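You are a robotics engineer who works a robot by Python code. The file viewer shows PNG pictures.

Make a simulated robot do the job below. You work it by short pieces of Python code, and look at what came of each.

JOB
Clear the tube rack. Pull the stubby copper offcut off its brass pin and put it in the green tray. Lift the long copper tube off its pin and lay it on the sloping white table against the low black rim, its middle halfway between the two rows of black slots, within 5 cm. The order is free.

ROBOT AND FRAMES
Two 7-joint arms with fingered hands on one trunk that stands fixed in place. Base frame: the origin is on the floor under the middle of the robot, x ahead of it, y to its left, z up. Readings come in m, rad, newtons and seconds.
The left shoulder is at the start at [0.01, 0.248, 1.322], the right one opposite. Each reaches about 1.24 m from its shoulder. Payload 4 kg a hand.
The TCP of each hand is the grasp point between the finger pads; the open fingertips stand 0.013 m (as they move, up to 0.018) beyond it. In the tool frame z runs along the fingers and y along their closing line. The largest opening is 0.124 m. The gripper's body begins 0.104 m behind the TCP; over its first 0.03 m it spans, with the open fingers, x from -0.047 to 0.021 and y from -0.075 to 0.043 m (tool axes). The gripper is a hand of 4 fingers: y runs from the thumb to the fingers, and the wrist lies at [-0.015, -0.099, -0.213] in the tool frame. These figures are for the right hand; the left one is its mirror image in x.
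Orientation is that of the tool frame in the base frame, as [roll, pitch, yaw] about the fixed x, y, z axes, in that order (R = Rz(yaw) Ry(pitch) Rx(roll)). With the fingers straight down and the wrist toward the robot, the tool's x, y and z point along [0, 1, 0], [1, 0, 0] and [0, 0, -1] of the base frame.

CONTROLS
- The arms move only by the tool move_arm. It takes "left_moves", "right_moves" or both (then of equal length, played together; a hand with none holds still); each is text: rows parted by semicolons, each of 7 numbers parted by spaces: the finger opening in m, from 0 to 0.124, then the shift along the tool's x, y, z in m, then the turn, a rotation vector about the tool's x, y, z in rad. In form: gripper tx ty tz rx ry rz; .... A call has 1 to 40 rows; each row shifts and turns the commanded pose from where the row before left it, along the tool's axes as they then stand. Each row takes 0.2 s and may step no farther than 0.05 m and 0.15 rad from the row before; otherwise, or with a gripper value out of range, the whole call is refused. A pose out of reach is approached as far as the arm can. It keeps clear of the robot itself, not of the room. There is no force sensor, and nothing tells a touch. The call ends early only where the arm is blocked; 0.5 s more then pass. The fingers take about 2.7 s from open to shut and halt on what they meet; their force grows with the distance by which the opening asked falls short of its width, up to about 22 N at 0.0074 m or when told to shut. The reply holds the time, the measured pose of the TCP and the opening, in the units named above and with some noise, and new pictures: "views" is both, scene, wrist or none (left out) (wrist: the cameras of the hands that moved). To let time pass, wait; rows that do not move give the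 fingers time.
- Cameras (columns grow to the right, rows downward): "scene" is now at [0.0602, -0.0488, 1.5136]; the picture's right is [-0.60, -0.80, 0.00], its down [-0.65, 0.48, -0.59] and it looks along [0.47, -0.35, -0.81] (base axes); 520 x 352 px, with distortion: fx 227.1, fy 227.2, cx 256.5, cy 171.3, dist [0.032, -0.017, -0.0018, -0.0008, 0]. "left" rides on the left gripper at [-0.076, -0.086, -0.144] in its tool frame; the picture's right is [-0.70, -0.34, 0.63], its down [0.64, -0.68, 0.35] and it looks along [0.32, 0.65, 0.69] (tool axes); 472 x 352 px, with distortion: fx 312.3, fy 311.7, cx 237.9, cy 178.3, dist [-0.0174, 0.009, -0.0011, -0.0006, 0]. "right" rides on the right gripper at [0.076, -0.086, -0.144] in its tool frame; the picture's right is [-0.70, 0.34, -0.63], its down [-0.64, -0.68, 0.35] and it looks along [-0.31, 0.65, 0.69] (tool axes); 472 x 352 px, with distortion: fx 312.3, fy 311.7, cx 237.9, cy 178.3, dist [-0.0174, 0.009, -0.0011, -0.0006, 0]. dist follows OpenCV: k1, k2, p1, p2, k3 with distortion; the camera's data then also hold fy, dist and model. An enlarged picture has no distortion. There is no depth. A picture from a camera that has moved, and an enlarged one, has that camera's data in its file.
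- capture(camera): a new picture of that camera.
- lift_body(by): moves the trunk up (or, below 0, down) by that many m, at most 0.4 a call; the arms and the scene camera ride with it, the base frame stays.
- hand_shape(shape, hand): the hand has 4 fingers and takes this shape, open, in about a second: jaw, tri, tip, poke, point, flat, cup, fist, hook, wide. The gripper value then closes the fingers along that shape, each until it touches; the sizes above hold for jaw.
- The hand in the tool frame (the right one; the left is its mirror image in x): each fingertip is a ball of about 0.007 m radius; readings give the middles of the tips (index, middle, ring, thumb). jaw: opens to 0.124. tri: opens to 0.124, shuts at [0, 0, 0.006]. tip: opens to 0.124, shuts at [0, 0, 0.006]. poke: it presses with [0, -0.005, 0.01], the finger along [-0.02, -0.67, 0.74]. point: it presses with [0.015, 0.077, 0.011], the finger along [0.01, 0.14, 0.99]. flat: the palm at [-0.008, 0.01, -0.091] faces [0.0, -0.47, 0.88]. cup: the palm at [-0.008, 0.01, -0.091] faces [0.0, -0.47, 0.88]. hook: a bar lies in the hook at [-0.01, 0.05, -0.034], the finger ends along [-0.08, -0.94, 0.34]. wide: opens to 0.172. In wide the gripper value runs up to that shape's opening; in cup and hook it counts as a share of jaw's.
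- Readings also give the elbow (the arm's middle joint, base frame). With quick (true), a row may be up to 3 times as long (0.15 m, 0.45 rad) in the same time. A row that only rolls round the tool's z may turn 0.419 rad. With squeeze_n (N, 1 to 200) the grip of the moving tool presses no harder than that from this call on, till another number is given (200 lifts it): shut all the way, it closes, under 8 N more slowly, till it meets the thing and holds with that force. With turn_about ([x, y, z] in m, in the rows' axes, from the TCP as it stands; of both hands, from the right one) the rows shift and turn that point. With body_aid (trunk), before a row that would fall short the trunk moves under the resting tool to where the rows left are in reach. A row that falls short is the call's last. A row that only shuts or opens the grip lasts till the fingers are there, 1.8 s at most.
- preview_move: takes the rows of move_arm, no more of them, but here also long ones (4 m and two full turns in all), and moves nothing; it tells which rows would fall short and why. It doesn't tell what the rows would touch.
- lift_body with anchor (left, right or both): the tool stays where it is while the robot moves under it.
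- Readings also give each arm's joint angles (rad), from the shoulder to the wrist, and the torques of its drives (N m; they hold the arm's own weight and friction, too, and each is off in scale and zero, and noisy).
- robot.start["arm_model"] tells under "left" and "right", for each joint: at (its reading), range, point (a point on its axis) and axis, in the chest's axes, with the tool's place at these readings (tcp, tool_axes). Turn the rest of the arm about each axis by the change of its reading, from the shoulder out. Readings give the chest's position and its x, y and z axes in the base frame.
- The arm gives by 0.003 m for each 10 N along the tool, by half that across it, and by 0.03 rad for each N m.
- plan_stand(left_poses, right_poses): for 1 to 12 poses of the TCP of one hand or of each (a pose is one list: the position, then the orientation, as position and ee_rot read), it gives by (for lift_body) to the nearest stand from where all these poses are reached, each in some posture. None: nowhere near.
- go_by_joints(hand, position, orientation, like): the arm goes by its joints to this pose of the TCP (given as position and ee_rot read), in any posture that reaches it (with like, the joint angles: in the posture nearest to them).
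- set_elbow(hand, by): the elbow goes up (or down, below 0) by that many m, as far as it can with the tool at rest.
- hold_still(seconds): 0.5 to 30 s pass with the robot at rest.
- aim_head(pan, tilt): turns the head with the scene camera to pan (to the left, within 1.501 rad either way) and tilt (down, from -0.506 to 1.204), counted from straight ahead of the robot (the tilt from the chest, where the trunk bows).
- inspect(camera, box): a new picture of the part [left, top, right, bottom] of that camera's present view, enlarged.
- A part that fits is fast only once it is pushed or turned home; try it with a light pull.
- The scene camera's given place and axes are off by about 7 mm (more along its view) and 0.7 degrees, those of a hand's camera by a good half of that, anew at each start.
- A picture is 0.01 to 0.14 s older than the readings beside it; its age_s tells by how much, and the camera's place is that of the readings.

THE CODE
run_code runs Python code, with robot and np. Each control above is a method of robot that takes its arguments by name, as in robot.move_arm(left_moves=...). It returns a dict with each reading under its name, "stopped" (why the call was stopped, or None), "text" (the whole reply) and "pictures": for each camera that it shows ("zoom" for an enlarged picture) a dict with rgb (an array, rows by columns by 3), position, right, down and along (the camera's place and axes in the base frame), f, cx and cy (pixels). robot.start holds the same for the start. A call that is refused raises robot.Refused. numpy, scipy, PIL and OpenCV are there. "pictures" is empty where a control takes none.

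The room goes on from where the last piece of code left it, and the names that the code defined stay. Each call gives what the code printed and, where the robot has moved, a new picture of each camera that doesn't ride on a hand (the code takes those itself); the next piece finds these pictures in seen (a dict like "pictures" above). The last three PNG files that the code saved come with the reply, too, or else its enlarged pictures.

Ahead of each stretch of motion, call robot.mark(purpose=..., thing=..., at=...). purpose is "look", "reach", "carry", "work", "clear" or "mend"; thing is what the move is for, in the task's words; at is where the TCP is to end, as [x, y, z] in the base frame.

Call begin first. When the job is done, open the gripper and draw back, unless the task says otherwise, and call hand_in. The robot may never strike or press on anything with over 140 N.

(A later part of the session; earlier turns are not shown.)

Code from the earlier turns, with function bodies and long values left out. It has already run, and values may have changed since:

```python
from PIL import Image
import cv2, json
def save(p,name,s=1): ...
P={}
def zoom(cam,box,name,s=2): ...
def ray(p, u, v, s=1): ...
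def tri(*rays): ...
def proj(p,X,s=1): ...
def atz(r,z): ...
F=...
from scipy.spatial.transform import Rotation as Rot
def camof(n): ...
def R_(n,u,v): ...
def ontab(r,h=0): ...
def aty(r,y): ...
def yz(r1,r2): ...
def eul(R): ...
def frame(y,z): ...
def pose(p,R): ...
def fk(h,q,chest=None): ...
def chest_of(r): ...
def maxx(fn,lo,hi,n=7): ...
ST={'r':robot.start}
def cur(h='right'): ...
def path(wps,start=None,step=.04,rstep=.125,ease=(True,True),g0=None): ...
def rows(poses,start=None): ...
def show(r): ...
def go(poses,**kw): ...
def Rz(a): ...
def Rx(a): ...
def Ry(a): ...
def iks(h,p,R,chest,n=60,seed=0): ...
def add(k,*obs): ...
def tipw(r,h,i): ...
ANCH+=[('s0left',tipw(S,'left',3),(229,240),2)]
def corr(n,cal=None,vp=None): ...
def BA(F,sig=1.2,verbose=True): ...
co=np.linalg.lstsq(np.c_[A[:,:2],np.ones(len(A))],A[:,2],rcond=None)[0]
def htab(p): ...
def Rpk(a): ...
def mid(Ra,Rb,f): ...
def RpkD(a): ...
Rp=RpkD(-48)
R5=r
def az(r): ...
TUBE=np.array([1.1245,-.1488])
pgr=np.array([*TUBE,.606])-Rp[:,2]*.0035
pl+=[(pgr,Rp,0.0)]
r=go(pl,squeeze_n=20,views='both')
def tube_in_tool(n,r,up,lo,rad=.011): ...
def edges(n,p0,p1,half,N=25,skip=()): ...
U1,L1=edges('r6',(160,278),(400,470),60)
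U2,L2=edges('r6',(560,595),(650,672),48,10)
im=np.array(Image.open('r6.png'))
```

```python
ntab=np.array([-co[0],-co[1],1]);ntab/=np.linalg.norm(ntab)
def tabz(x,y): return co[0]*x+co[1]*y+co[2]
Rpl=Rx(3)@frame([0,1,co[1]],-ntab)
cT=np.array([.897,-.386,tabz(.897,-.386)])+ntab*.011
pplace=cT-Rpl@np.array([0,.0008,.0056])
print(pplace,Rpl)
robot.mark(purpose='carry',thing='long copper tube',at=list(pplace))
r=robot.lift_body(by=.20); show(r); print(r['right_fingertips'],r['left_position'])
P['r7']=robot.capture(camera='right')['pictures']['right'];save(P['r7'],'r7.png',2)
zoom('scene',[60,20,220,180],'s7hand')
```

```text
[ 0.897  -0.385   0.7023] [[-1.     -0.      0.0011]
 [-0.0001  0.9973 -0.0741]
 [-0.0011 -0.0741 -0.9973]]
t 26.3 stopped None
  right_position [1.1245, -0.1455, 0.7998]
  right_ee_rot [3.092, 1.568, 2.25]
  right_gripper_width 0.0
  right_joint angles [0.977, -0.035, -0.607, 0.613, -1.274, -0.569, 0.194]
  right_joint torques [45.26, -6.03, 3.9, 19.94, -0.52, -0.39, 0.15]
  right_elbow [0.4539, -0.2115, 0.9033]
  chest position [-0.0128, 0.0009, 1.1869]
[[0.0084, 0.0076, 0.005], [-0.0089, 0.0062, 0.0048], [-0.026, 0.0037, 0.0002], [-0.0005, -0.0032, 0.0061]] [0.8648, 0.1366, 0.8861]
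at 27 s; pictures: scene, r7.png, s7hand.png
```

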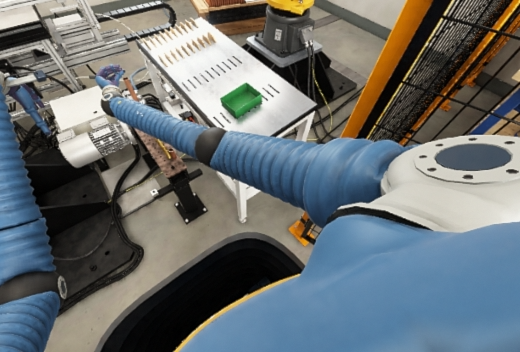

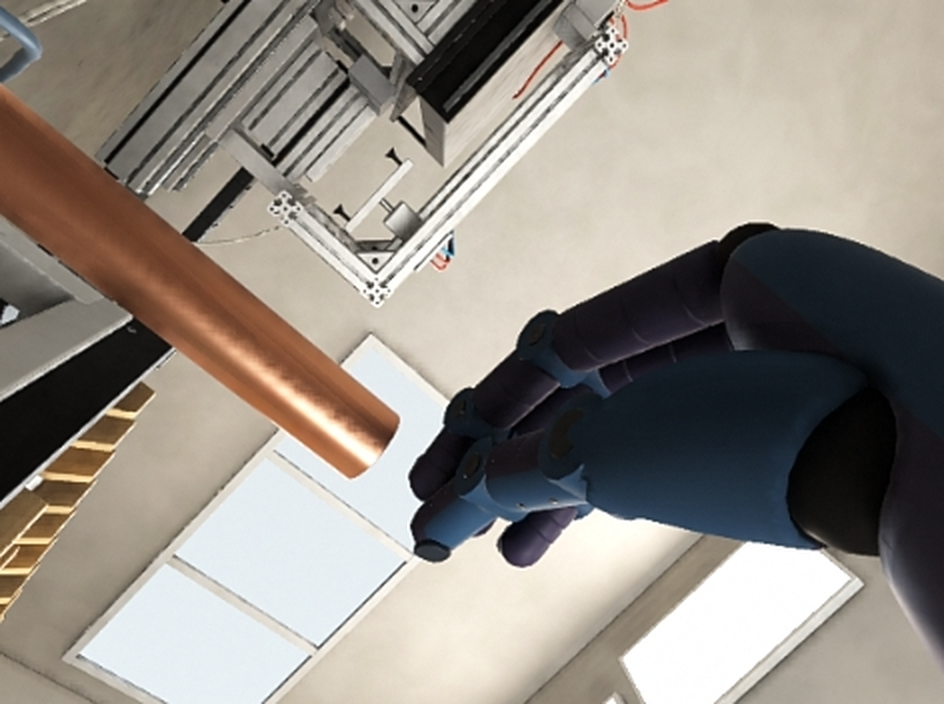

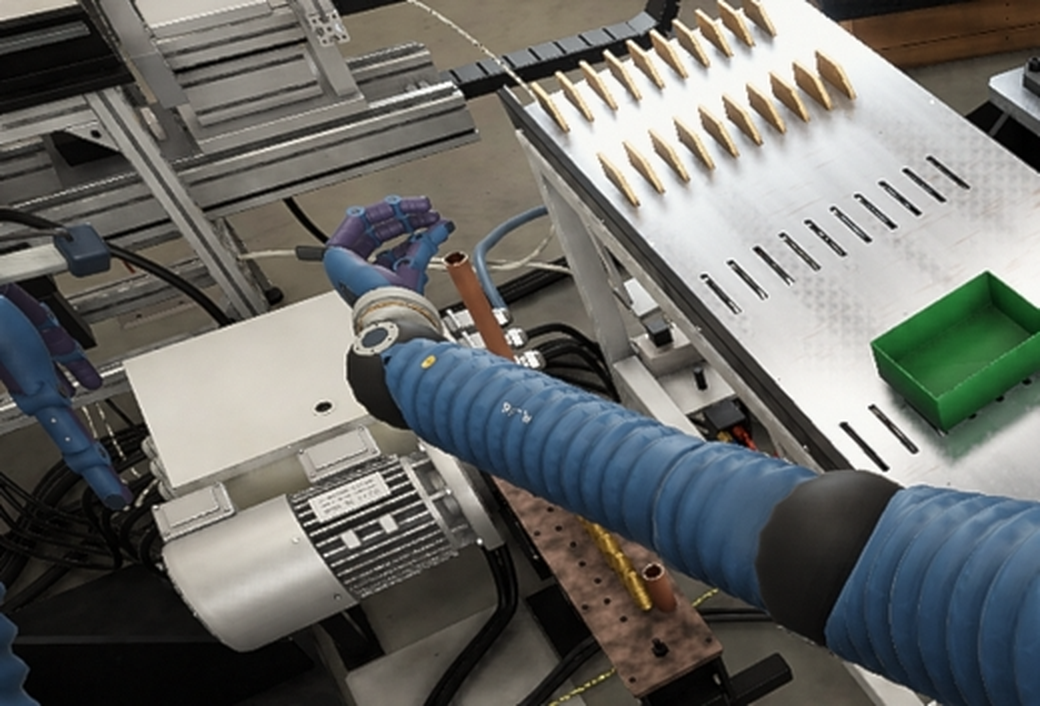

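```python
R7=ST['r']
print('top',tri(R_('s7hand',456,258),R_('r7',379,447)))
tube_in_tool('r7',R7,[(0,82),(200,250),(398,416)],[(0,214),(200,367),(350,477)])
P['l7']=robot.capture(camera='left')['pictures']['left'];save(P['l7'],'l7.png',2)
zoom('scene',[95,60,145,100],'s7top')
zoom('right',[130,170,290,300],'r7z')
```

```text
top (array([ 1.1229, -0.1483,  0.7716]), [0.0004606049639743724, 0.00046060496397452426])
axis [ 0.995  -0.0544 -0.0843] centre by width [0.     0.0036 0.0144]
x -0.1 z if y=0.0008: 0.008780794041820354
x 0 z if y=0.0008: 0.009701441607706139
x 0.1 z if y=0.0008: 0.010622089173591923
at 27 s; pictures: l7.png, s7top.png, r7z.png
```

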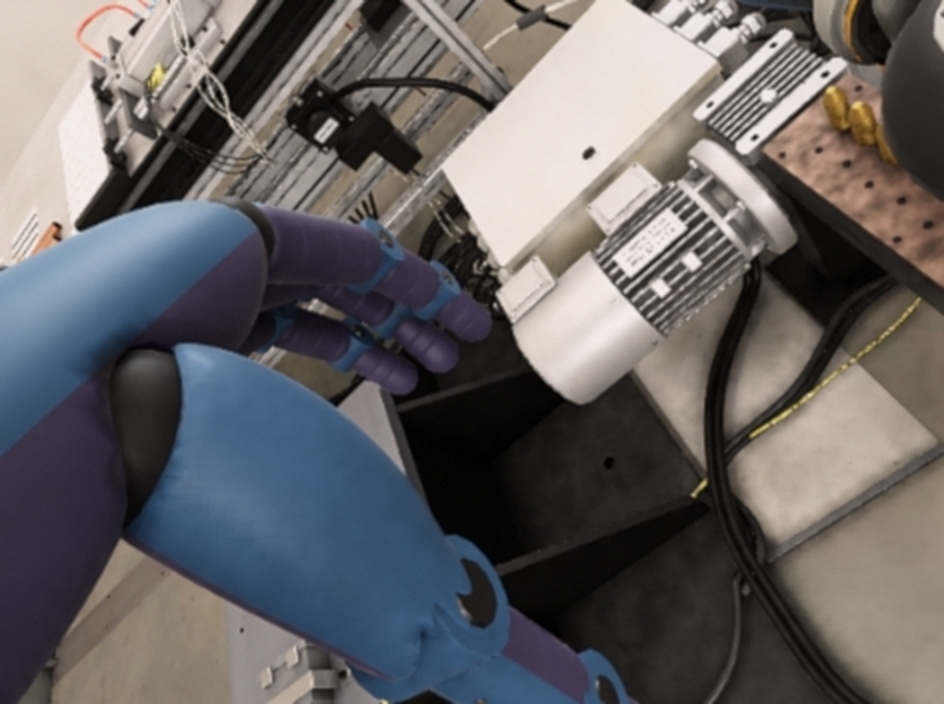

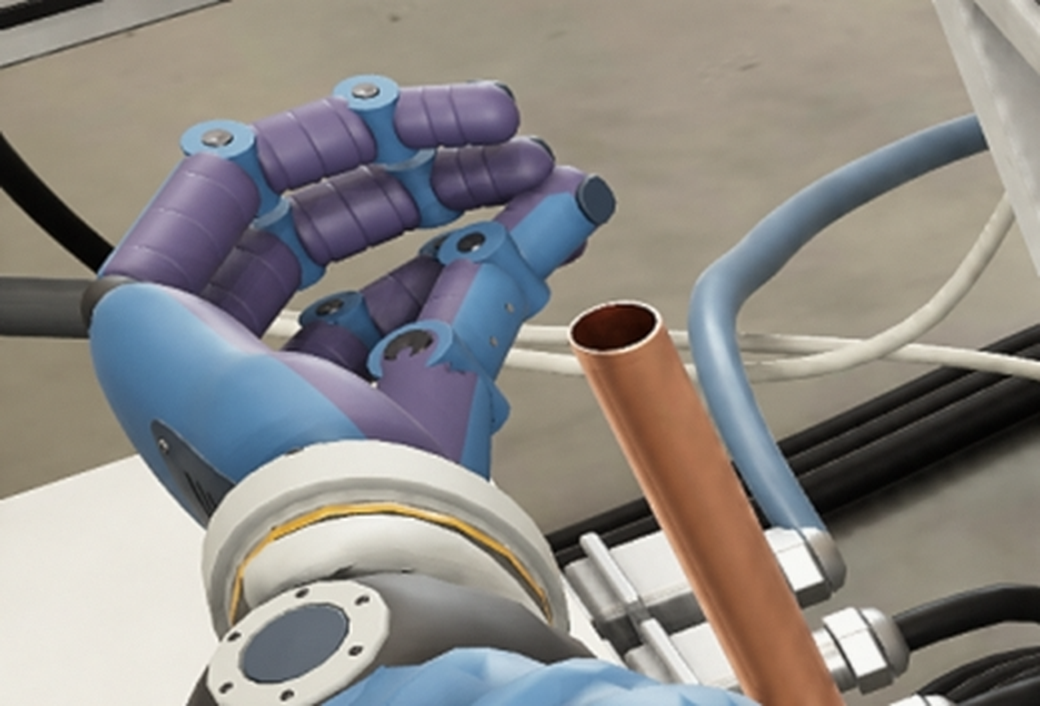

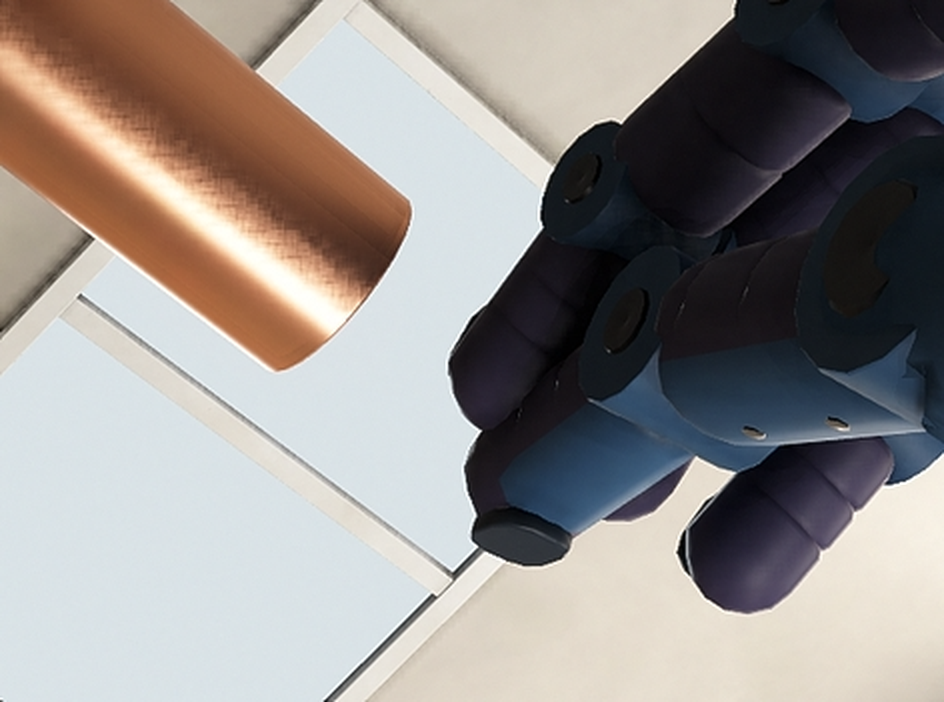

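```python
robot.mark(purpose='mend',thing='long copper tube',at=[1.1235,-.148,.606])
p,R=cur()
r=go([(p,R,.06)],views='none')
r=robot.lift_body(by=-.195); show(r); print(r['right_fingertips'])
R8=r
P['r8']=robot.capture(camera='right')['pictures']['right'];save(P['r8'],'r8.png',2)
zoom('scene',[40,0,150,80],'s8hand')
zoom('right',[0,0,160,150],'r8z')
```

```text
t 28.3 stopped None
  right_position [1.1228, -0.1469, 0.801]
  right_ee_rot [-2.715, 1.569, 2.729]
  right_gripper_width 0.06
  right_joint angles [0.972, -0.031, -0.6, 0.63, -1.264, -0.569, 0.175]
  right_joint torques [45.39, -6.3, 3.94, 20.3, -0.62, -0.21, 0.23]
  right_elbow [0.4501, -0.2107, 0.9015]
  chest position [-0.0138, 0.0008, 1.1866]
  err [-0.0017 -0.0014  0.0012] [-0.0015 -0.0001  0.0028]
t 31.2 stopped None
  right_position [1.1216, -0.1459, 0.6103]
  right_ee_rot [-2.14, 1.563, -2.981]
  right_gripper_width 0.06
  right_joint angles [1.045, 0.0, -0.513, 0.92, -1.119, -0.597, -0.117]
  right_joint torques [43.31, -6.15, 4.44, 21.25, -0.53, 0.31, 0.21]
  right_elbow [0.4564, -0.2288, 0.6355]
  chest position [0.03, 0.0001, 0.9875]
[[0.0082, 0.0368, 0.0051], [-0.0087, 0.037, 0.0052], [-0.026, 0.037, 0.0002], [-0.0002, -0.0389, 0.0066]]
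at 31 s; pictures: scene, r8.png, s8hand.png, r8z.png
```

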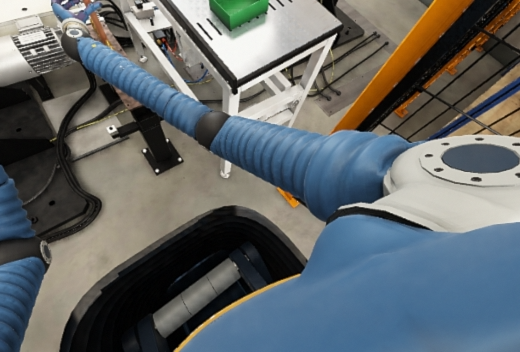

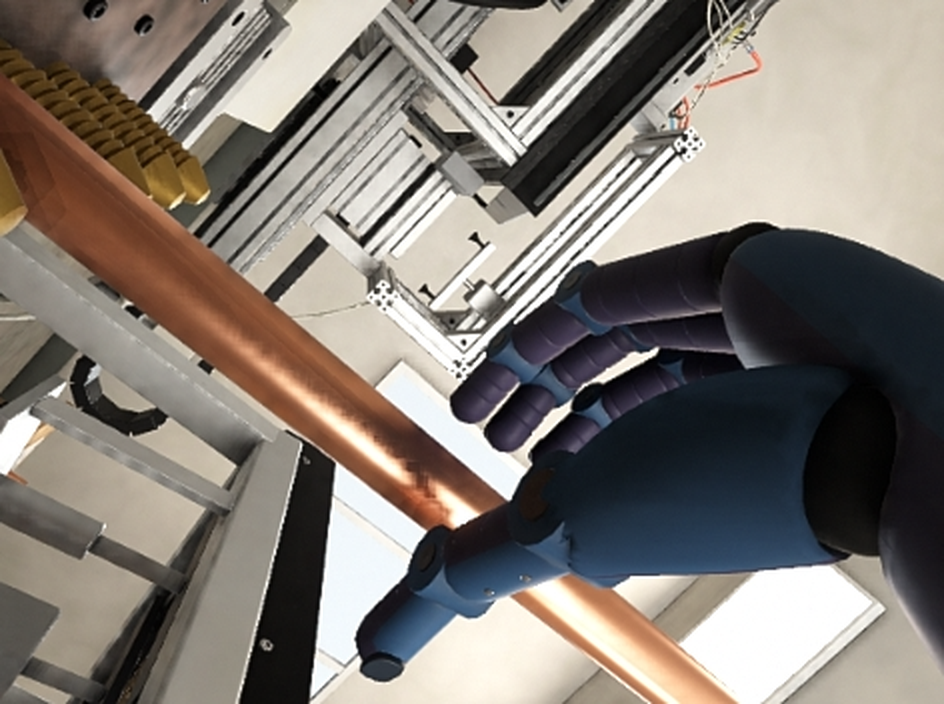

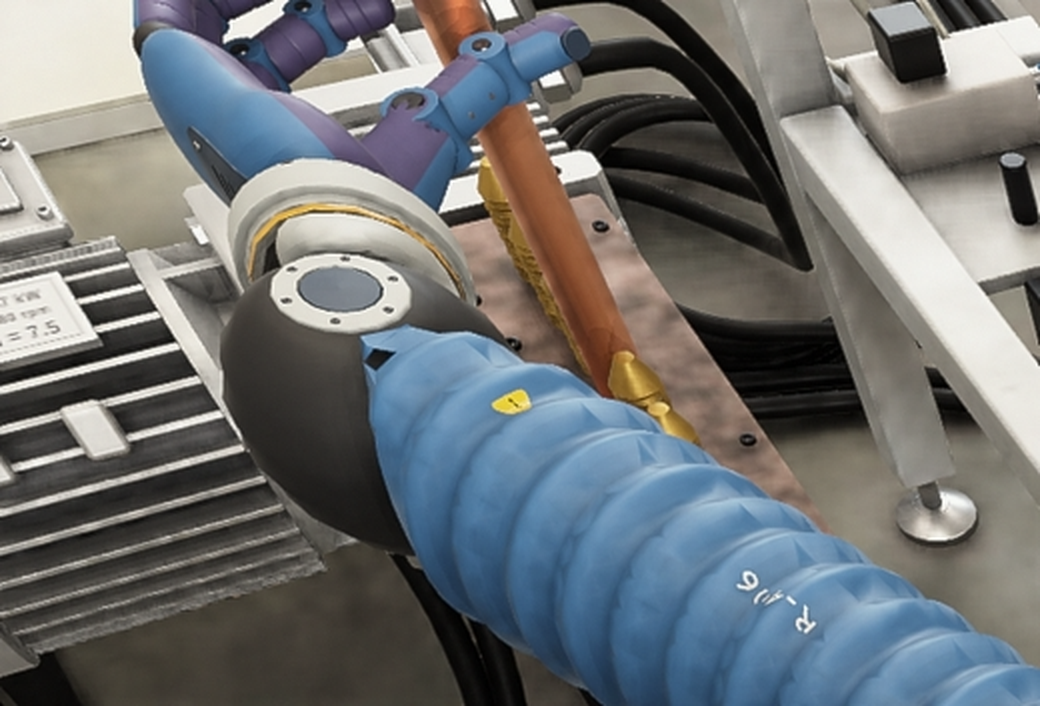

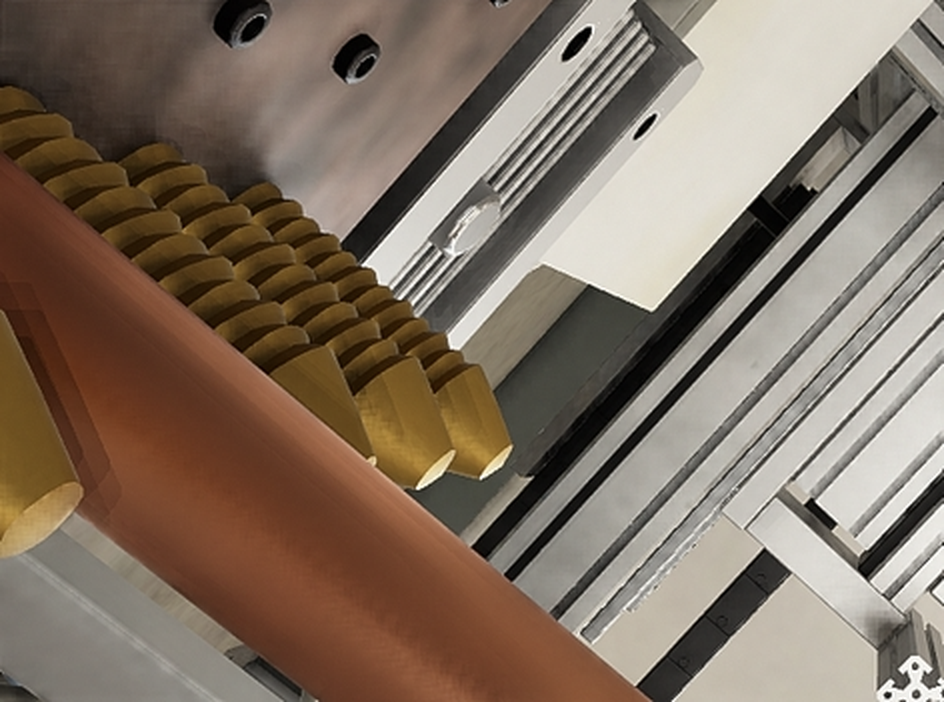

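```python
add('pin1',('r8z',497,462));add('pin2',('r8z',436,470));add('pin5',('r8z',38,519),('s5hand',410,201))
add('h1',('r8z',363,66),('r5',101,119),('s5hand',317,165));add('h2',('r8z',250,28),('r5',56,120),('s5hand',342,194));add('h3',('r5',12,101),('s5hand',356,226))
add('gB',('r8z',578,43));add('gA',('r8z',646,127))
add('pFL',('r5',159,83),('s5hand',267,150));add('pFR',('s8hand',600,226),('s5hand',397,120));add('pMR',('s8hand',748,440),('s5hand',490,254),('r2off',815,183))
add('h4',('s5hand',382,254));add('h5',('s5hand',398,288));add('pML',('s5hand',356,291))
add('h6',('r2off',463,31));add('h7',('r2off',321,74));add('h8',('r2off',196,152))
add('pin7',('r2off',543,37));add('pin8',('r2off',407,102));add('pin9',('r2off',255,175))
add('pin10',('s0rack2',546,394),('r2off',83,257))
add('offtop',('s0rack2',589,389),('r2off',92,361),('s5hand',563,368))
def tipr(r,i): return np.array(r['right_position'])+Rot.from_euler('xyz',r['right_ee_rot']).as_matrix()@np.array(r['right_fingertips'][i])
ANCH+=[('s8hand',tipr(R8,3),(561,40),3),('s5hand',tipr(R5,3),(331,56),3),('r8',tipr(R8,0),(470,403),2.5),('r8',tipr(R8,1),(504,433),2.5),('r8',tipr(R8,3),(378,645),4)]
X=BA(F,verbose=False)
for k in ['pin1','pin2','pin3','pin5','pin6','pin9','pin10','offtop','top','pFR','pMR','f1f','f1n','n2n','screw2','trayFL']: print(k,X[k],[np.round(proj(corr(n),X[k],2)-[u,w],1).tolist() for n,u,w in F[k]])
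for n,W,uv,sg in ANCH: print(n,np.round(proj(corr(n),W,2)-uv,1),end=' ')
print()
def plane_of(n,U,L):
    def nrm(pts):
        D=np.array([R_(n,u,v)[1] for u,v in pts]); v=np.linalg.svd(D)[2][-1]; return v*np.sign(v[1])
    a,b=nrm(U),nrm(L); m=a+b; return corr(n)['position'],m/np.linalg.norm(m),np.arccos(a@b)/2
U1,L1=edges('r8',(160,278),(400,470),60);U2,L2=edges('r8',(570,600),(660,680),48,10)
pl8=plane_of('r8',np.r_[U1,U2],np.r_[L1,L2])
U,L=edges('s8hand',(520,150),(590,310),45); pls=plane_of('s8hand',U,L)
U,L=edges('r5',(100,350),(380,555),55); pl5=plane_of('r5',U,L)
p,R=cur()
for z in (.5,.606,.7):
  for A_ in ([pl8,pls],[pl8,pl5,pls]):
    xy=np.linalg.lstsq(np.array([m[:2] for o,m,h in A_]),np.array([m@o-m[2]*z for o,m,h in A_]),rcond=None)[0]
    print(z,xy,'tool',R.T@(np.r_[xy,z]-p),'dia',[round(2*np.sin(h)*np.linalg.norm(xy-o[:2]),4) for o,m,h in A_])
```

```text
{'scene': array([-0.0037,  0.0018,  0.0007,  0.0126,  0.004 ,  0.0118]), 'left': array([-0.0045,  0.0004,  0.0029, -0.0051,  0.0013, -0.0047]), 'right': array([-0.0026, -0.0028,  0.003 , -0.0005, -0.0051, -0.0019])} {'l0': array([ 0.0001,  0.    ,  0.    , -0.0002,  0.0003, -0.0002]), 'l1': array([-0.0002, -0.    , -0.    ,  0.    , -0.0002,  0.    ]), 'r0': array([-0.    ,  0.0005,  0.0001, -0.0001,  0.0003,  0.0006]), 'r1': array([-0.0008, -0.0004,  0.0005, -0.0001, -0.0002,  0.0002]), 's0': array([ 0.0001,  0.0001, -0.    ,  0.0003,  0.0006, -0.0001]), 's1': array([-0.    ,  0.    ,  0.    , -0.0002,  0.    , -0.    ]), 'r2': array([-0.0004, -0.    , -0.0002, -0.0001, -0.0017, -0.0003]), 'r5': array([ 0.0004, -0.    ,  0.0002, -0.0003,  0.0011,  0.0002]), 'r8': array([ 0.0007, -0.0001, -0.0005,  0.0007,  0.0001, -0.0008]), 's5': array([-0.    , -0.    ,  0.0001, -0.0002, -0.0002,  0.0002]), 's8':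 array([-0.0001, -0.0001, -0.0001,  0.0003, -0.0004,  0.0001])} 49.43390457521699
pin1 [ 1.2321 -0.1476  0.4912] [[-1.2, 0.7], [1.3, -0.3], [-1.8, 0.6], [-0.1, 0.5]]
pin2 [ 1.1972 -0.1477  0.4911] [[-0.3, 0.3], [0.9, 0.3], [-0.8, 0.8], [0.3, 0.1]]
pin3 [ 1.1611 -0.148   0.4919] [[0.1, 0.2], [0.2, -0.1]]
pin5 [ 1.0919 -0.1479  0.491 ] [[-1.0, 0.9], [0.9, -0.3], [-0.4, 0.6], [0.2, 0.1], [1.3, 0.9]]
pin6 [ 1.0563 -0.1482  0.4921] [[0.4, 0.5], [-0.0, -0.3], [0.2, -0.1]]
pin9 [ 0.9514 -0.1484  0.4914] [[0.7, -0.0], [0.3, 0.2], [-0.4, -0.1]]
pin10 [ 0.9167 -0.1483  0.491 ] [[0.9, 0.8], [0.1, -0.3]]
offtop [ 0.8983 -0.1673  0.5004] [[0.1, 0.2], [-0.0, 0.1], [-0.5, -0.4]]
top [ 1.1268 -0.1483  0.7701] [[0.2, -1.1], [0.1, 0.5]]
pFR [ 1.2513 -0.1816  0.441 ] [[0.5, -0.2], [-0.1, 0.2], [0.2, -0.5], [-0.1, -0.5], [0.4, 0.4], [0.2, 0.0]]
pMR [ 1.0913 -0.1818  0.4407] [[0.5, -0.1], [-0.0, 0.1], [0.1, 0.1], [-0.5, -0.1], [-0.7, -0.2], [-0.1, 0.2]]
f1f [ 1.0909 -0.3729  0.6828] [[-2.0, 0.0], [-0.7, 0.8], [1.0, 0.5]]
f1n [ 1.0086 -0.3736  0.684 ] [[2.7, -0.3], [0.6, 0.3], [-1.0, -1.6]]
n2n [ 0.7151 -0.4081  0.6863] [[1.9, 0.3], [-0.2, -1.0]]
screw2 [ 0.8906 -0.354   0.6804] [[0.0, -0.1], [-0.0, 0.1]]
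trayFL [ 0.8394 -0.319   0.748 ] [[-2.5, -1.3], [-0.4, 1.6], [0.5, -1.8]]
r1tips [-13.3  -5.4] r1tips [-17.2  -1.3] r1tips [-17.1  -2.7] l1tips [-1.8 -0.2] l1tips [-1.1 -0. ] l1tips [-2.2 -0.3] s1tips [2.1 1.5] s1tips [-2.1 -1.1] s0rhand [1.2 0.8] s0rhand [ 3.5 -0.3] s0rhand [1.5 1.4] s0rhand [-1.3 -1.2] s0left [ 0.1 -0. ] s8hand [-0.1 -2.1] s5hand [7.  6.2] r8 [ 1.  -0.3] r8 [2.5 0.9] r8 [ 8.9 -1.8] 
Traceback (most recent call last):
  File "code35", line 23, in <module>
    U,L=edges('s8hand',(520,150),(590,310),45); pls=plane_of('s8hand',U,L)
                                                    ~~~~~~~~^^^^^^^^^^^^^^
  File "code35", line 20, in plane_of
    a,b=nrm(U),nrm(L); m=a+b; return corr(n)['position'],m/np.linalg.norm(m),np.arccos(a@b)/2
        ~~~^^^
  File "code35", line 19, in nrm
    D=np.array([R_(n,u,v)[1] for u,v in pts]); v=np.linalg.svd(D)[2][-1]; return v*np.sign(v[1])
                                                 ~~~~~~~~~~~~~^^^
numpy.linalg.LinAlgError: 1-dimensional array given. Array must be at least two-dimensional
at 31 s; pictures: none, as the robot has not moved
```

```python
pls=plane_of('s8hand',[(481,0),(525,103),(548,157),(600,280)],[(414,0),(437,60),(478,137),(540,270)])
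U,L=edges('r5',(100,350),(380,555),55); pl5=plane_of('r5',U,L)
p,R=cur()
for z in (.5,.606,.7):
  for A_ in ([pl8,pls],[pl8,pl5],[pl8,pl5,pls]):
    xy=np.linalg.lstsq(np.array([m[:2] for o,m,h in A_]),np.array([m@o-m[2]*z for o,m,h in A_]),rcond=None)[0]
    print(z,xy,'tool',R.T@(np.r_[xy,z]-p),'dia',[round(2*np.sin(h)*np.linalg.norm(xy-o[:2]),4) for o,m,h in A_])
print('pin4 by the row',(X['pin3']+X['pin5'])/2)
```

```text
0.5 [ 1.1227 -0.146 ] tool [0.1103 0.0015 0.0013] dia [np.float64(0.0212), np.float64(0.0378)]
0.5 [ 1.1197 -0.1451] tool [ 0.1103 -0.0001 -0.0014] dia [np.float64(0.0208), np.float64(0.0213)]
0.5 [ 1.1215 -0.1458] tool [0.1103 0.0007 0.0003] dia [np.float64(0.021), np.float64(0.0215), np.float64(0.0378)]
0.606 [ 1.1327 -0.1491] tool [0.0042 0.0062 0.0098] dia [np.float64(0.0225), np.float64(0.0382)]
0.606 [ 1.119  -0.1448] tool [ 0.0043 -0.0012 -0.0026] dia [np.float64(0.0207), np.float64(0.0212)]
0.606 [ 1.127  -0.1481] tool [0.0043 0.0026 0.0052] dia [np.float64(0.0218), np.float64(0.0221), np.float64(0.038)]
0.7 [ 1.1416 -0.1517] tool [-0.0898  0.0104  0.0173] dia [np.float64(0.0237), np.float64(0.0386)]
0.7 [ 1.1184 -0.1445] tool [-0.0897 -0.002  -0.0036] dia [np.float64(0.0206), np.float64(0.0212)]
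0.7 [ 1.1319 -0.15  ] tool [-0.0898  0.0043  0.0096] dia [np.float64(0.0224), np.float64(0.0226), np.float64(0.0382)]
pin4 by the row [ 1.1265 -0.148   0.4914]
at 31 s; pictures: none, as the robot has not moved
```

```python
TUBE=np.array([1.1265,-.1475])
pgr=np.array([*TUBE,.606])-Rp@np.array([0,.0003,.001])
r=go([(pgr,Rp,.045),(pgr,Rp,0.0)],squeeze_n=200,views='wrist')
print(r['right_fingertips'])
P['r9']=r['pictures']['right']
tube_in_tool('r9',r,*[np.r_[a,b] for a,b in zip(edges('r9',(160,275),(400,467),60),edges('r9',(570,600),(660,675),48,10))])
p,R=cur()
r=go([(p+[0,0,d],R,0) for d in (.002,.005,.01,.016,.022,.027,.03)],views='both')
print(r['right_fingertips'])
P['ra']=r['pictures']['right'];save(P['ra'],'ra.png',2)
tube_in_tool('ra',r,*[np.r_[a,b] for a,b in zip(edges('ra',(160,275),(400,467),60),edges('ra',(570,600),(660,675),48,10))])
zoom('scene',[70,0,140,65],'sahand')
```

```text
t 33.8 stopped None
  right_position [1.1269, -0.1468, 0.6029]
  right_ee_rot [0.158, 1.567, -0.673]
  right_gripper_width 0.02
  right_joint angles [1.058, 0.0, -0.524, 0.883, -1.162, -0.583, -0.056]
  right_joint torques [42.86, -8.06, 3.93, 21.47, -0.32, 0.57, 0.26]
  right_elbow [0.4591, -0.232, 0.6403]
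  chest position [0.0304, 0.0001, 0.9876]
  err [ 0.0013  0.0002 -0.0031] [-0.0024 -0.003   0.0068]
[[0.0063, 0.0157, 0.0051], [-0.0103, 0.017, 0.0053], [-0.0261, 0.0181, -0.0002], [-0.0005, -0.0168, 0.0069]]
axis [ 0.9969 -0.0559 -0.0549] centre by width [0.     0.0052 0.0073]
x -0.1 z if y=0.0008: -0.004229329331833227
x 0 z if y=0.0008: -0.00018082401701259197
x 0.1 z if y=0.0008: 0.003867681297808042
t 35.7 stopped None
  right_position [1.1271, -0.1459, 0.6317]
  right_ee_rot [0.269, 1.568, -0.562]
  right_gripper_width 0.0197
  right_joint angles [1.058, 0.003, -0.504, 0.944, -1.079, -0.593, -0.168]
  right_joint torques [44.33, -5.83, 4.23, 22.57, -0.94, 0.77, 0.22]
  right_elbow [0.4563, -0.2326, 0.6423]
  chest position [0.0308, 0.0004, 0.9868]
  err [ 0.0002  0.0009 -0.0012] [0.0009 0.0006 0.    ]
[[0.0063, 0.0157, 0.0051], [-0.0103, 0.017, 0.0053], [-0.0261, 0.0181, -0.0002], [-0.0005, -0.0168, 0.0069]]
axis [ 0.9973 -0.0503 -0.0539] centre by width [0.     0.0053 0.0073]
x -0.1 z if y=0.0008: -0.003453134140815054
x 0 z if y=0.0008: -0.00030855003995078155
x 0.1 z if y=0.0008: 0.0028360340609134916
at 36 s; pictures: scene, ra.png, sahand.png
```

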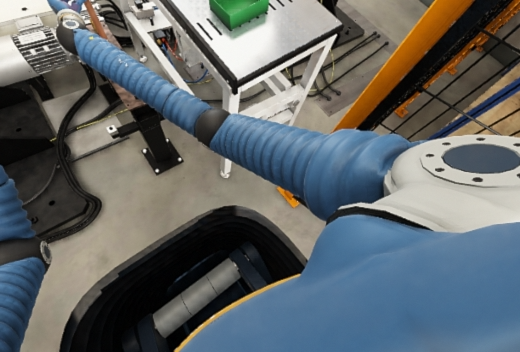

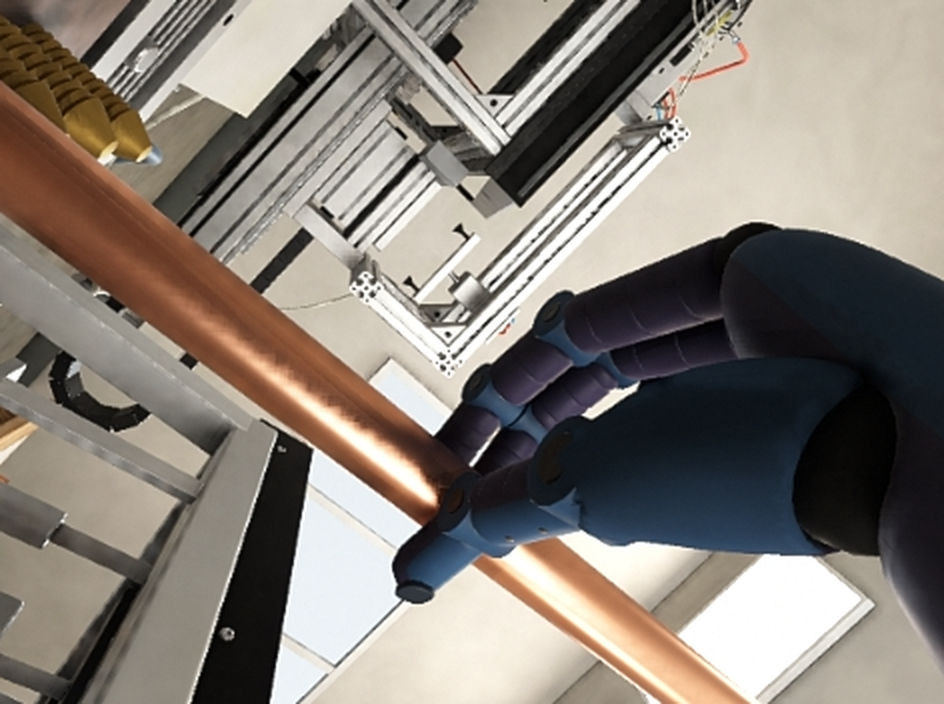

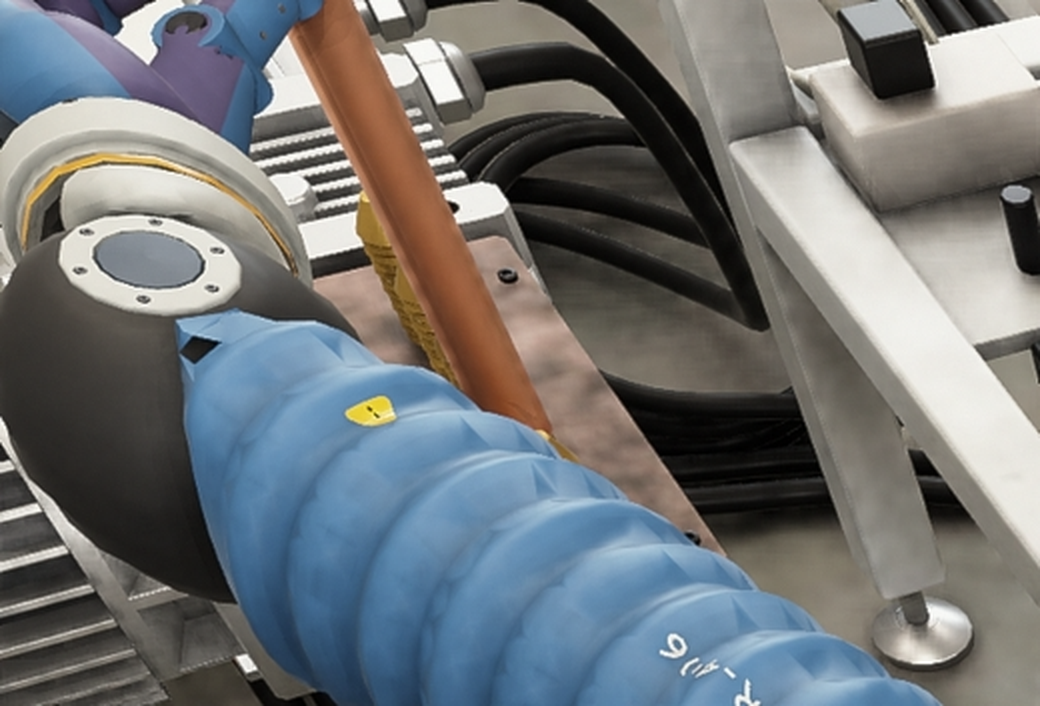

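```python
robot.mark(purpose='carry',thing='long copper tube',at=list(pplace))
p,R=cur()
r=go([(p+[0,0,d],R,0) for d in (.004,.012,.023,.035,.045,.05)],views='both')
print(r['right_fingertips'])
P['rb']=r['pictures']['right'];save(P['rb'],'rb.png',2)
tube_in_tool('rb',r,*[np.r_[a,b] for a,b in zip(edges('rb',(160,275),(400,467),60),edges('rb',(570,600),(660,675),48,10))])
zoom('scene',[70,0,140,65],'sbhand')
```

```text
t 37.3 stopped None
  right_position [1.1281, -0.1459, 0.6826]
  right_ee_rot [0.713, 1.566, -0.119]
  right_gripper_width 0.0186
  right_joint angles [1.07, 0.01, -0.485, 1.025, -0.956, -0.62, -0.316]
  right_joint torques [44.55, -5.71, 4.53, 22.32, -0.98, 0.87, 0.18]
  right_elbow [0.4627, -0.2354, 0.6466]
  chest position [0.0309, 0.0005, 0.9868]
  err [0.001  0.     0.0009] [ 0.0009 -0.0024 -0.001 ]
[[0.0079, 0.0167, 0.006], [-0.0103, 0.017, 0.0053], [-0.0246, 0.0156, -0.0014], [0.0012, -0.0159, 0.0079]]
axis [0.9978 0.0659 0.0119] centre by width [0.     0.0059 0.0094]
x -0.1 z if y=0.0008: 0.010610737896589974
x 0 z if y=0.0008: 0.0013792626393333428
x 0.1 z if y=0.0008: -0.00785221261792329
at 37 s; pictures: scene, rb.png, sbhand.png
```

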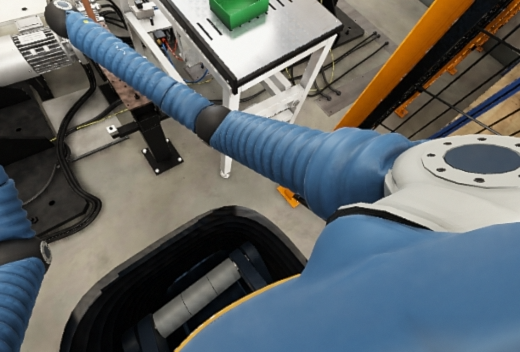

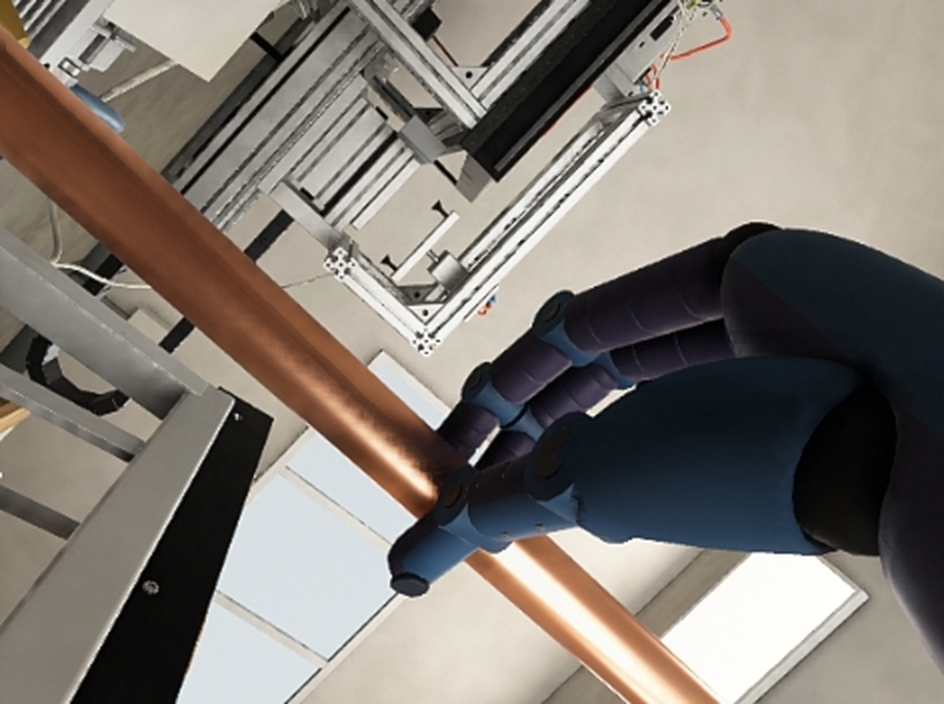

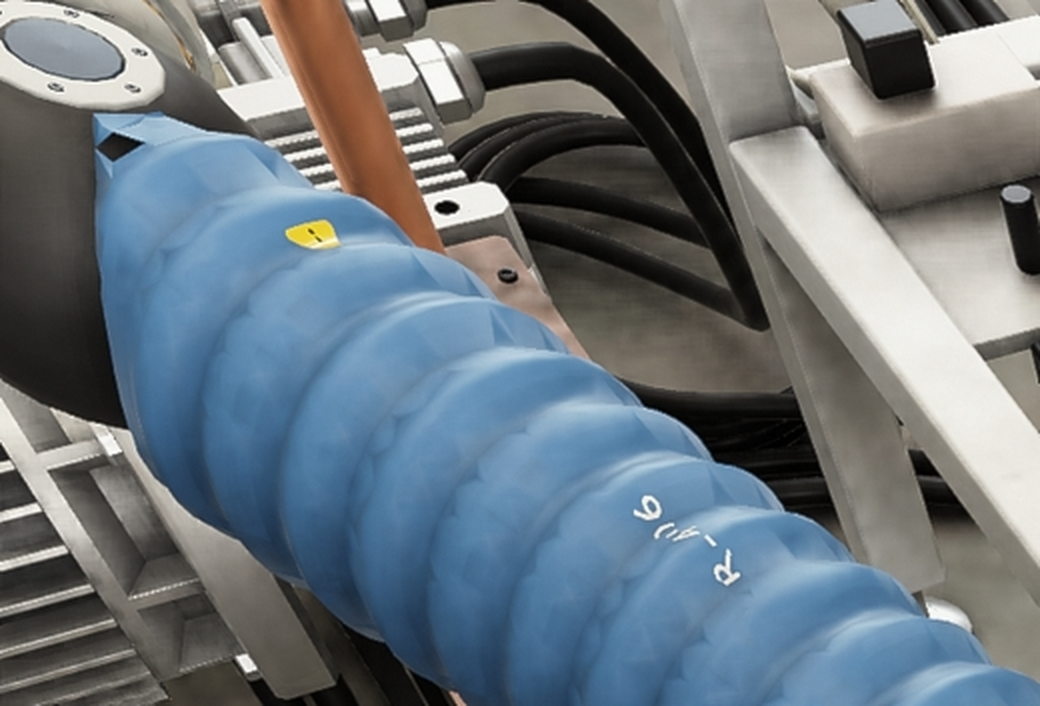

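```python
import time
RB=ST['r']
def chk(n,r):
    tube_in_tool(n,r,*[np.r_[a,b] for a,b in zip(edges(n,(160,240),(400,455),70),edges(n,(570,600),(660,690),55,10))])
chk('rb',RB)
time.sleep(1)
c=robot.capture(camera='right'); P['rc']=c['pictures']['right']; print(c.get('t'),c['text'][:300]); chk('rc',RB)
U,L=[(348,0),(390,115),(443,250)],[(262,0),(300,95),(342,190)]
o=corr('sbhand')['position']
cs=[R_('sbhand',(a[0]+b[0])/2,(a[1]+b[1])/2)[1] for a,b in [((348,0),(262,0)),((420,190),(342,190))]]
ms=np.cross(*cs);ms/=np.linalg.norm(ms)
oh,mh,_=plane_of('rc',*[np.r_[a,b] for a,b in zip(edges('rc',(160,240),(400,455),70),edges('rc',(570,600),(660,690),55,10))])
p,R=cur(); ax=np.cross(ms,mh);ax/=np.linalg.norm(ax); print('axis',ax,R.T@ax)
zoom('right',[150,170,330,330],'rcz')
```

```text
axis [ 0.9981  0.0162 -0.0587] centre by width [0.     0.0074 0.0116]
x -0.1 z if y=0.0008: 0.009546018991216971
x 0 z if y=0.0008: 0.001095281675758677
x 0.1 z if y=0.0008: -0.007355455639699617
None taken
axis [ 0.9981  0.0153 -0.0601] centre by width [0.     0.0075 0.0117]
x -0.1 z if y=0.0008: 0.00954637784103068
x 0 z if y=0.0008: 0.001095463940671033
x 0.1 z if y=0.0008: -0.007355449959688616
axis [-0.152   0.0886 -0.9844] [ 0.9836 -0.0558 -0.1715]
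at 37 s; pictures: rcz.png
```

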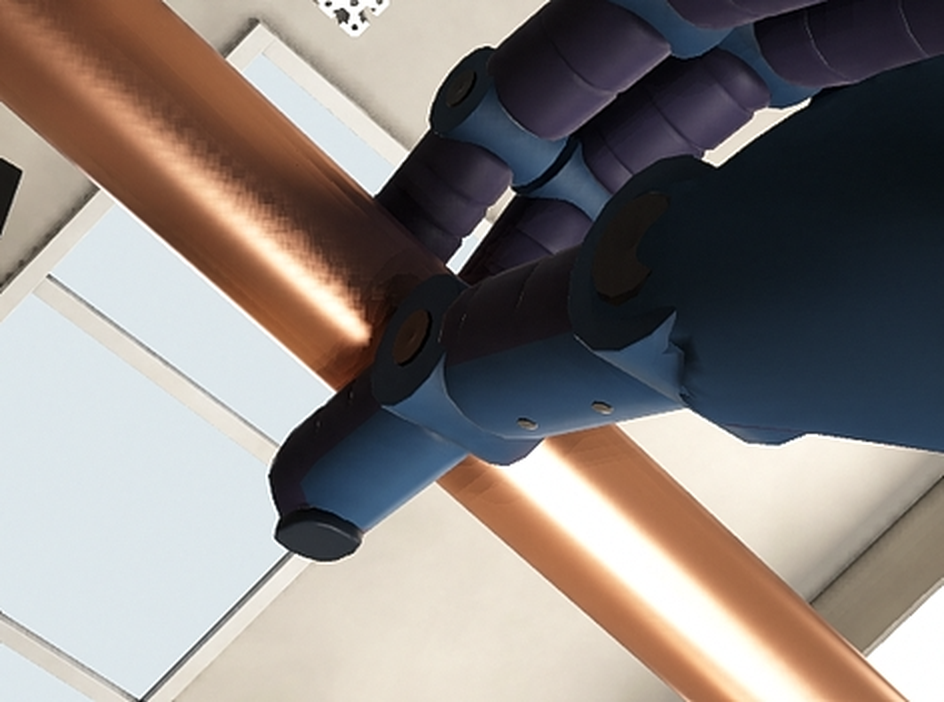

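```python
r=robot.lift_body(by=.16); show(r); print(r['right_fingertips'])
P['rd']=robot.capture(camera='right')['pictures']['right']; chk('rd',r); save(P['rd'],'rd.png',2)
if r['right_gripper_width']>.015:
    Rpl=Ry(-7)@Rx(2)@frame([0,1,co[1]],-ntab)
    phov=np.array([.897,-.39,.755])
    p,R=cur()
    pl=path([(np.array([1.02,-.27,.85]),mid(R,Rpl,.55),0),(np.array([.92,-.38,.80]),mid(R,Rpl,.95),0),(phov,Rpl,0)],step=.035,rstep=.125)
    at=np.array([.993,0,-.12])
    for q,Q,g in pl: print(q,q+Q@at*.165,q-Q@at*.17)
    pv=robot.preview_move(right_moves=rows(pl))['text']; print(len(pl),pv)
```

```text
t 39.8 stopped None
  right_position [1.1276, -0.1469, 0.8391]
  right_ee_rot [1.374, 1.564, 0.544]
  right_gripper_width 0.0182
  right_joint angles [0.963, -0.035, -0.459, 0.82, -1.107, -0.548, -0.154]
  right_joint torques [45.97, -6.04, 3.94, 22.49, -0.89, 0.28, 0.14]
  right_elbow [0.4484, -0.2122, 0.8506]
  chest position [-0.0075, 0.0001, 1.1511]
[[0.0077, 0.0175, 0.0049], [-0.0103, 0.017, 0.0053], [-0.025, 0.0172, 0.0005], [-0.0014, -0.0155, 0.0074]]
axis [ 0.9979  0.0022 -0.0647] centre by width [0.     0.0086 0.0102]
x -0.1 z if y=0.0008: 0.004431264203691602
x 0 z if y=0.0008: -0.0024065557977396806
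x 0.1 z if y=0.0008: -0.009244375799170963
[ 1.1218 -0.1538  0.8411] [ 1.1011 -0.1359  0.6783] [ 1.1431 -0.1722  1.0087]
[ 1.111  -0.1664  0.8439] [ 1.0756 -0.1443  0.6842] [ 1.1474 -0.1892  1.0085]
[ 1.0968 -0.1828  0.8466] [ 1.0434 -0.1563  0.6927] [ 1.1518 -0.2101  1.0051]
[ 1.0819 -0.1999  0.8483] [ 1.0111 -0.1702  0.7022] [ 1.155  -0.2305  0.9988]
[ 1.0664 -0.2176  0.8493] [ 0.9789 -0.1858  0.7131] [ 1.1566 -0.2503  0.9897]
[ 1.0503 -0.2358  0.8498] [ 0.9472 -0.2032  0.7252] [ 1.1566 -0.2695  0.9782]
[ 1.0337 -0.2546  0.85  ] [ 0.9163 -0.2223  0.7386] [ 1.1547 -0.2879  0.9648]
[ 1.0166 -0.2739  0.8499] [ 0.8865 -0.2432  0.7531] [ 1.1506 -0.3056  0.9496]
[ 0.9977 -0.2968  0.8466] [ 0.8567 -0.2688  0.7657] [ 1.1431 -0.3256  0.93  ]
[ 0.9775 -0.3221  0.8391] [ 0.8273 -0.298   0.7749] [ 1.1321 -0.3469  0.9052]
[ 0.9568 -0.3466  0.8282] [ 0.7997 -0.3276  0.7815] [ 1.1187 -0.3663  0.8763]
[ 0.9369 -0.3672  0.8146] [ 0.775  -0.3542  0.7857] [ 1.1038 -0.3807  0.8443]
[ 0.9185 -0.3808  0.7984] [ 0.7539 -0.3745  0.787 ] [ 1.088  -0.3874  0.8101]
[ 0.906  -0.387   0.7764] [ 0.7411 -0.3832  0.7711] [ 1.0759 -0.3909  0.7818]
[ 0.8999 -0.3892  0.7621] [ 0.7349 -0.3867  0.7599] [ 1.0699 -0.3917  0.7642]
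[ 0.897 -0.39   0.755] [ 0.732  -0.3882  0.7544] [ 1.067  -0.3918  0.7556]
16 every row is in reach
right fingertips at the last pose, as now bent (base frame): [[0.888, -0.373, 0.752], [0.906, -0.373, 0.754], [0.92, -0.373, 0.761], [0.897, -0.406, 0.753]]
at 40 s; pictures: scene, rd.png
```

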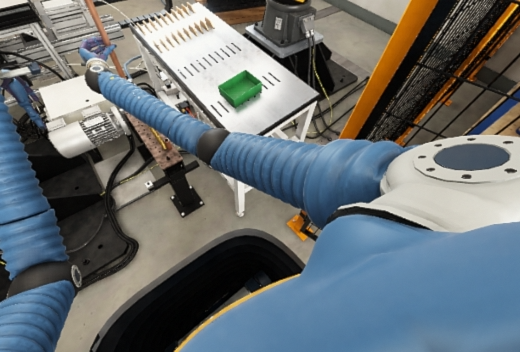

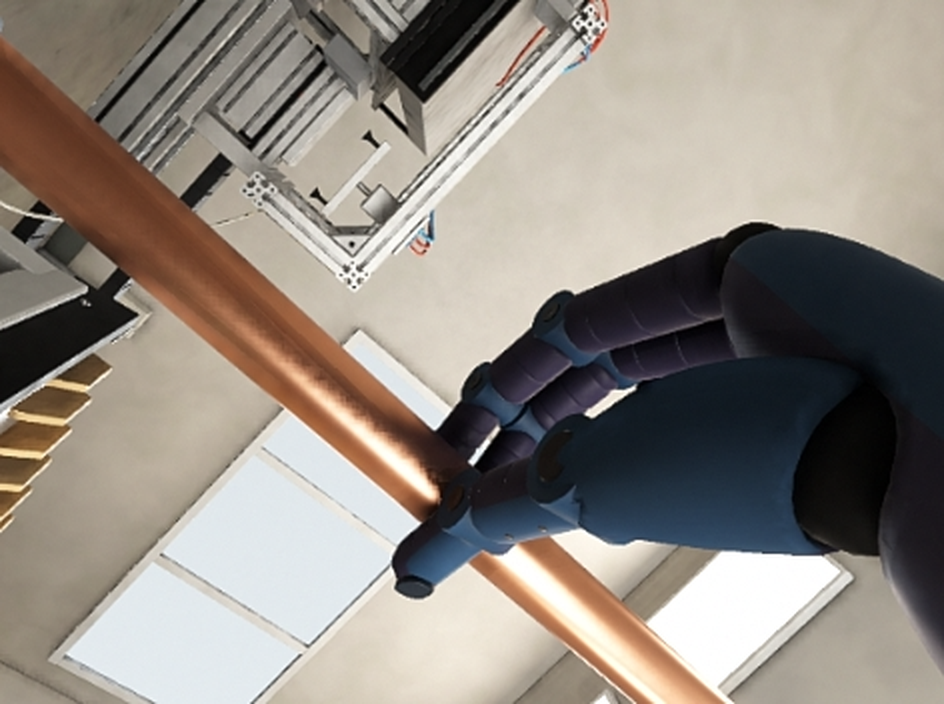

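```python
zoom('scene',[70,0,170,100],'sdhand')
r=go(pl,views='both'); print(r['right_fingertips'])
RE=r
P['re']=r['pictures']['right']; save(P['re'],'re.png',2)
zoom('scene',[165,35,275,135],'sehand')
```

```text
t 44.0 stopped None
  right_position [0.8942, -0.389, 0.7587]
  right_ee_rot [-3.048, 0.121, 3.136]
  right_gripper_width 0.0178
  right_joint angles [0.949, 0.468, -0.342, 1.082, 1.129, -1.684, -1.431]
  right_joint torques [42.58, 17.31, 8.89, 18.25, 0.67, 0.36, 0.22]
  right_elbow [0.4081, -0.4702, 0.8809]
  chest position [-0.0079, -0.0029, 1.1532]
  err [-0.0028  0.001   0.0037] [-0.0019  0.0023 -0.0059]
[[0.0077, 0.0175, 0.0049], [-0.0104, 0.0169, 0.0054], [-0.0271, 0.0173, 0.0002], [-0.0005, -0.016, 0.0079]]
at 44 s; pictures: scene, sdhand.png, re.png, sehand.png
```

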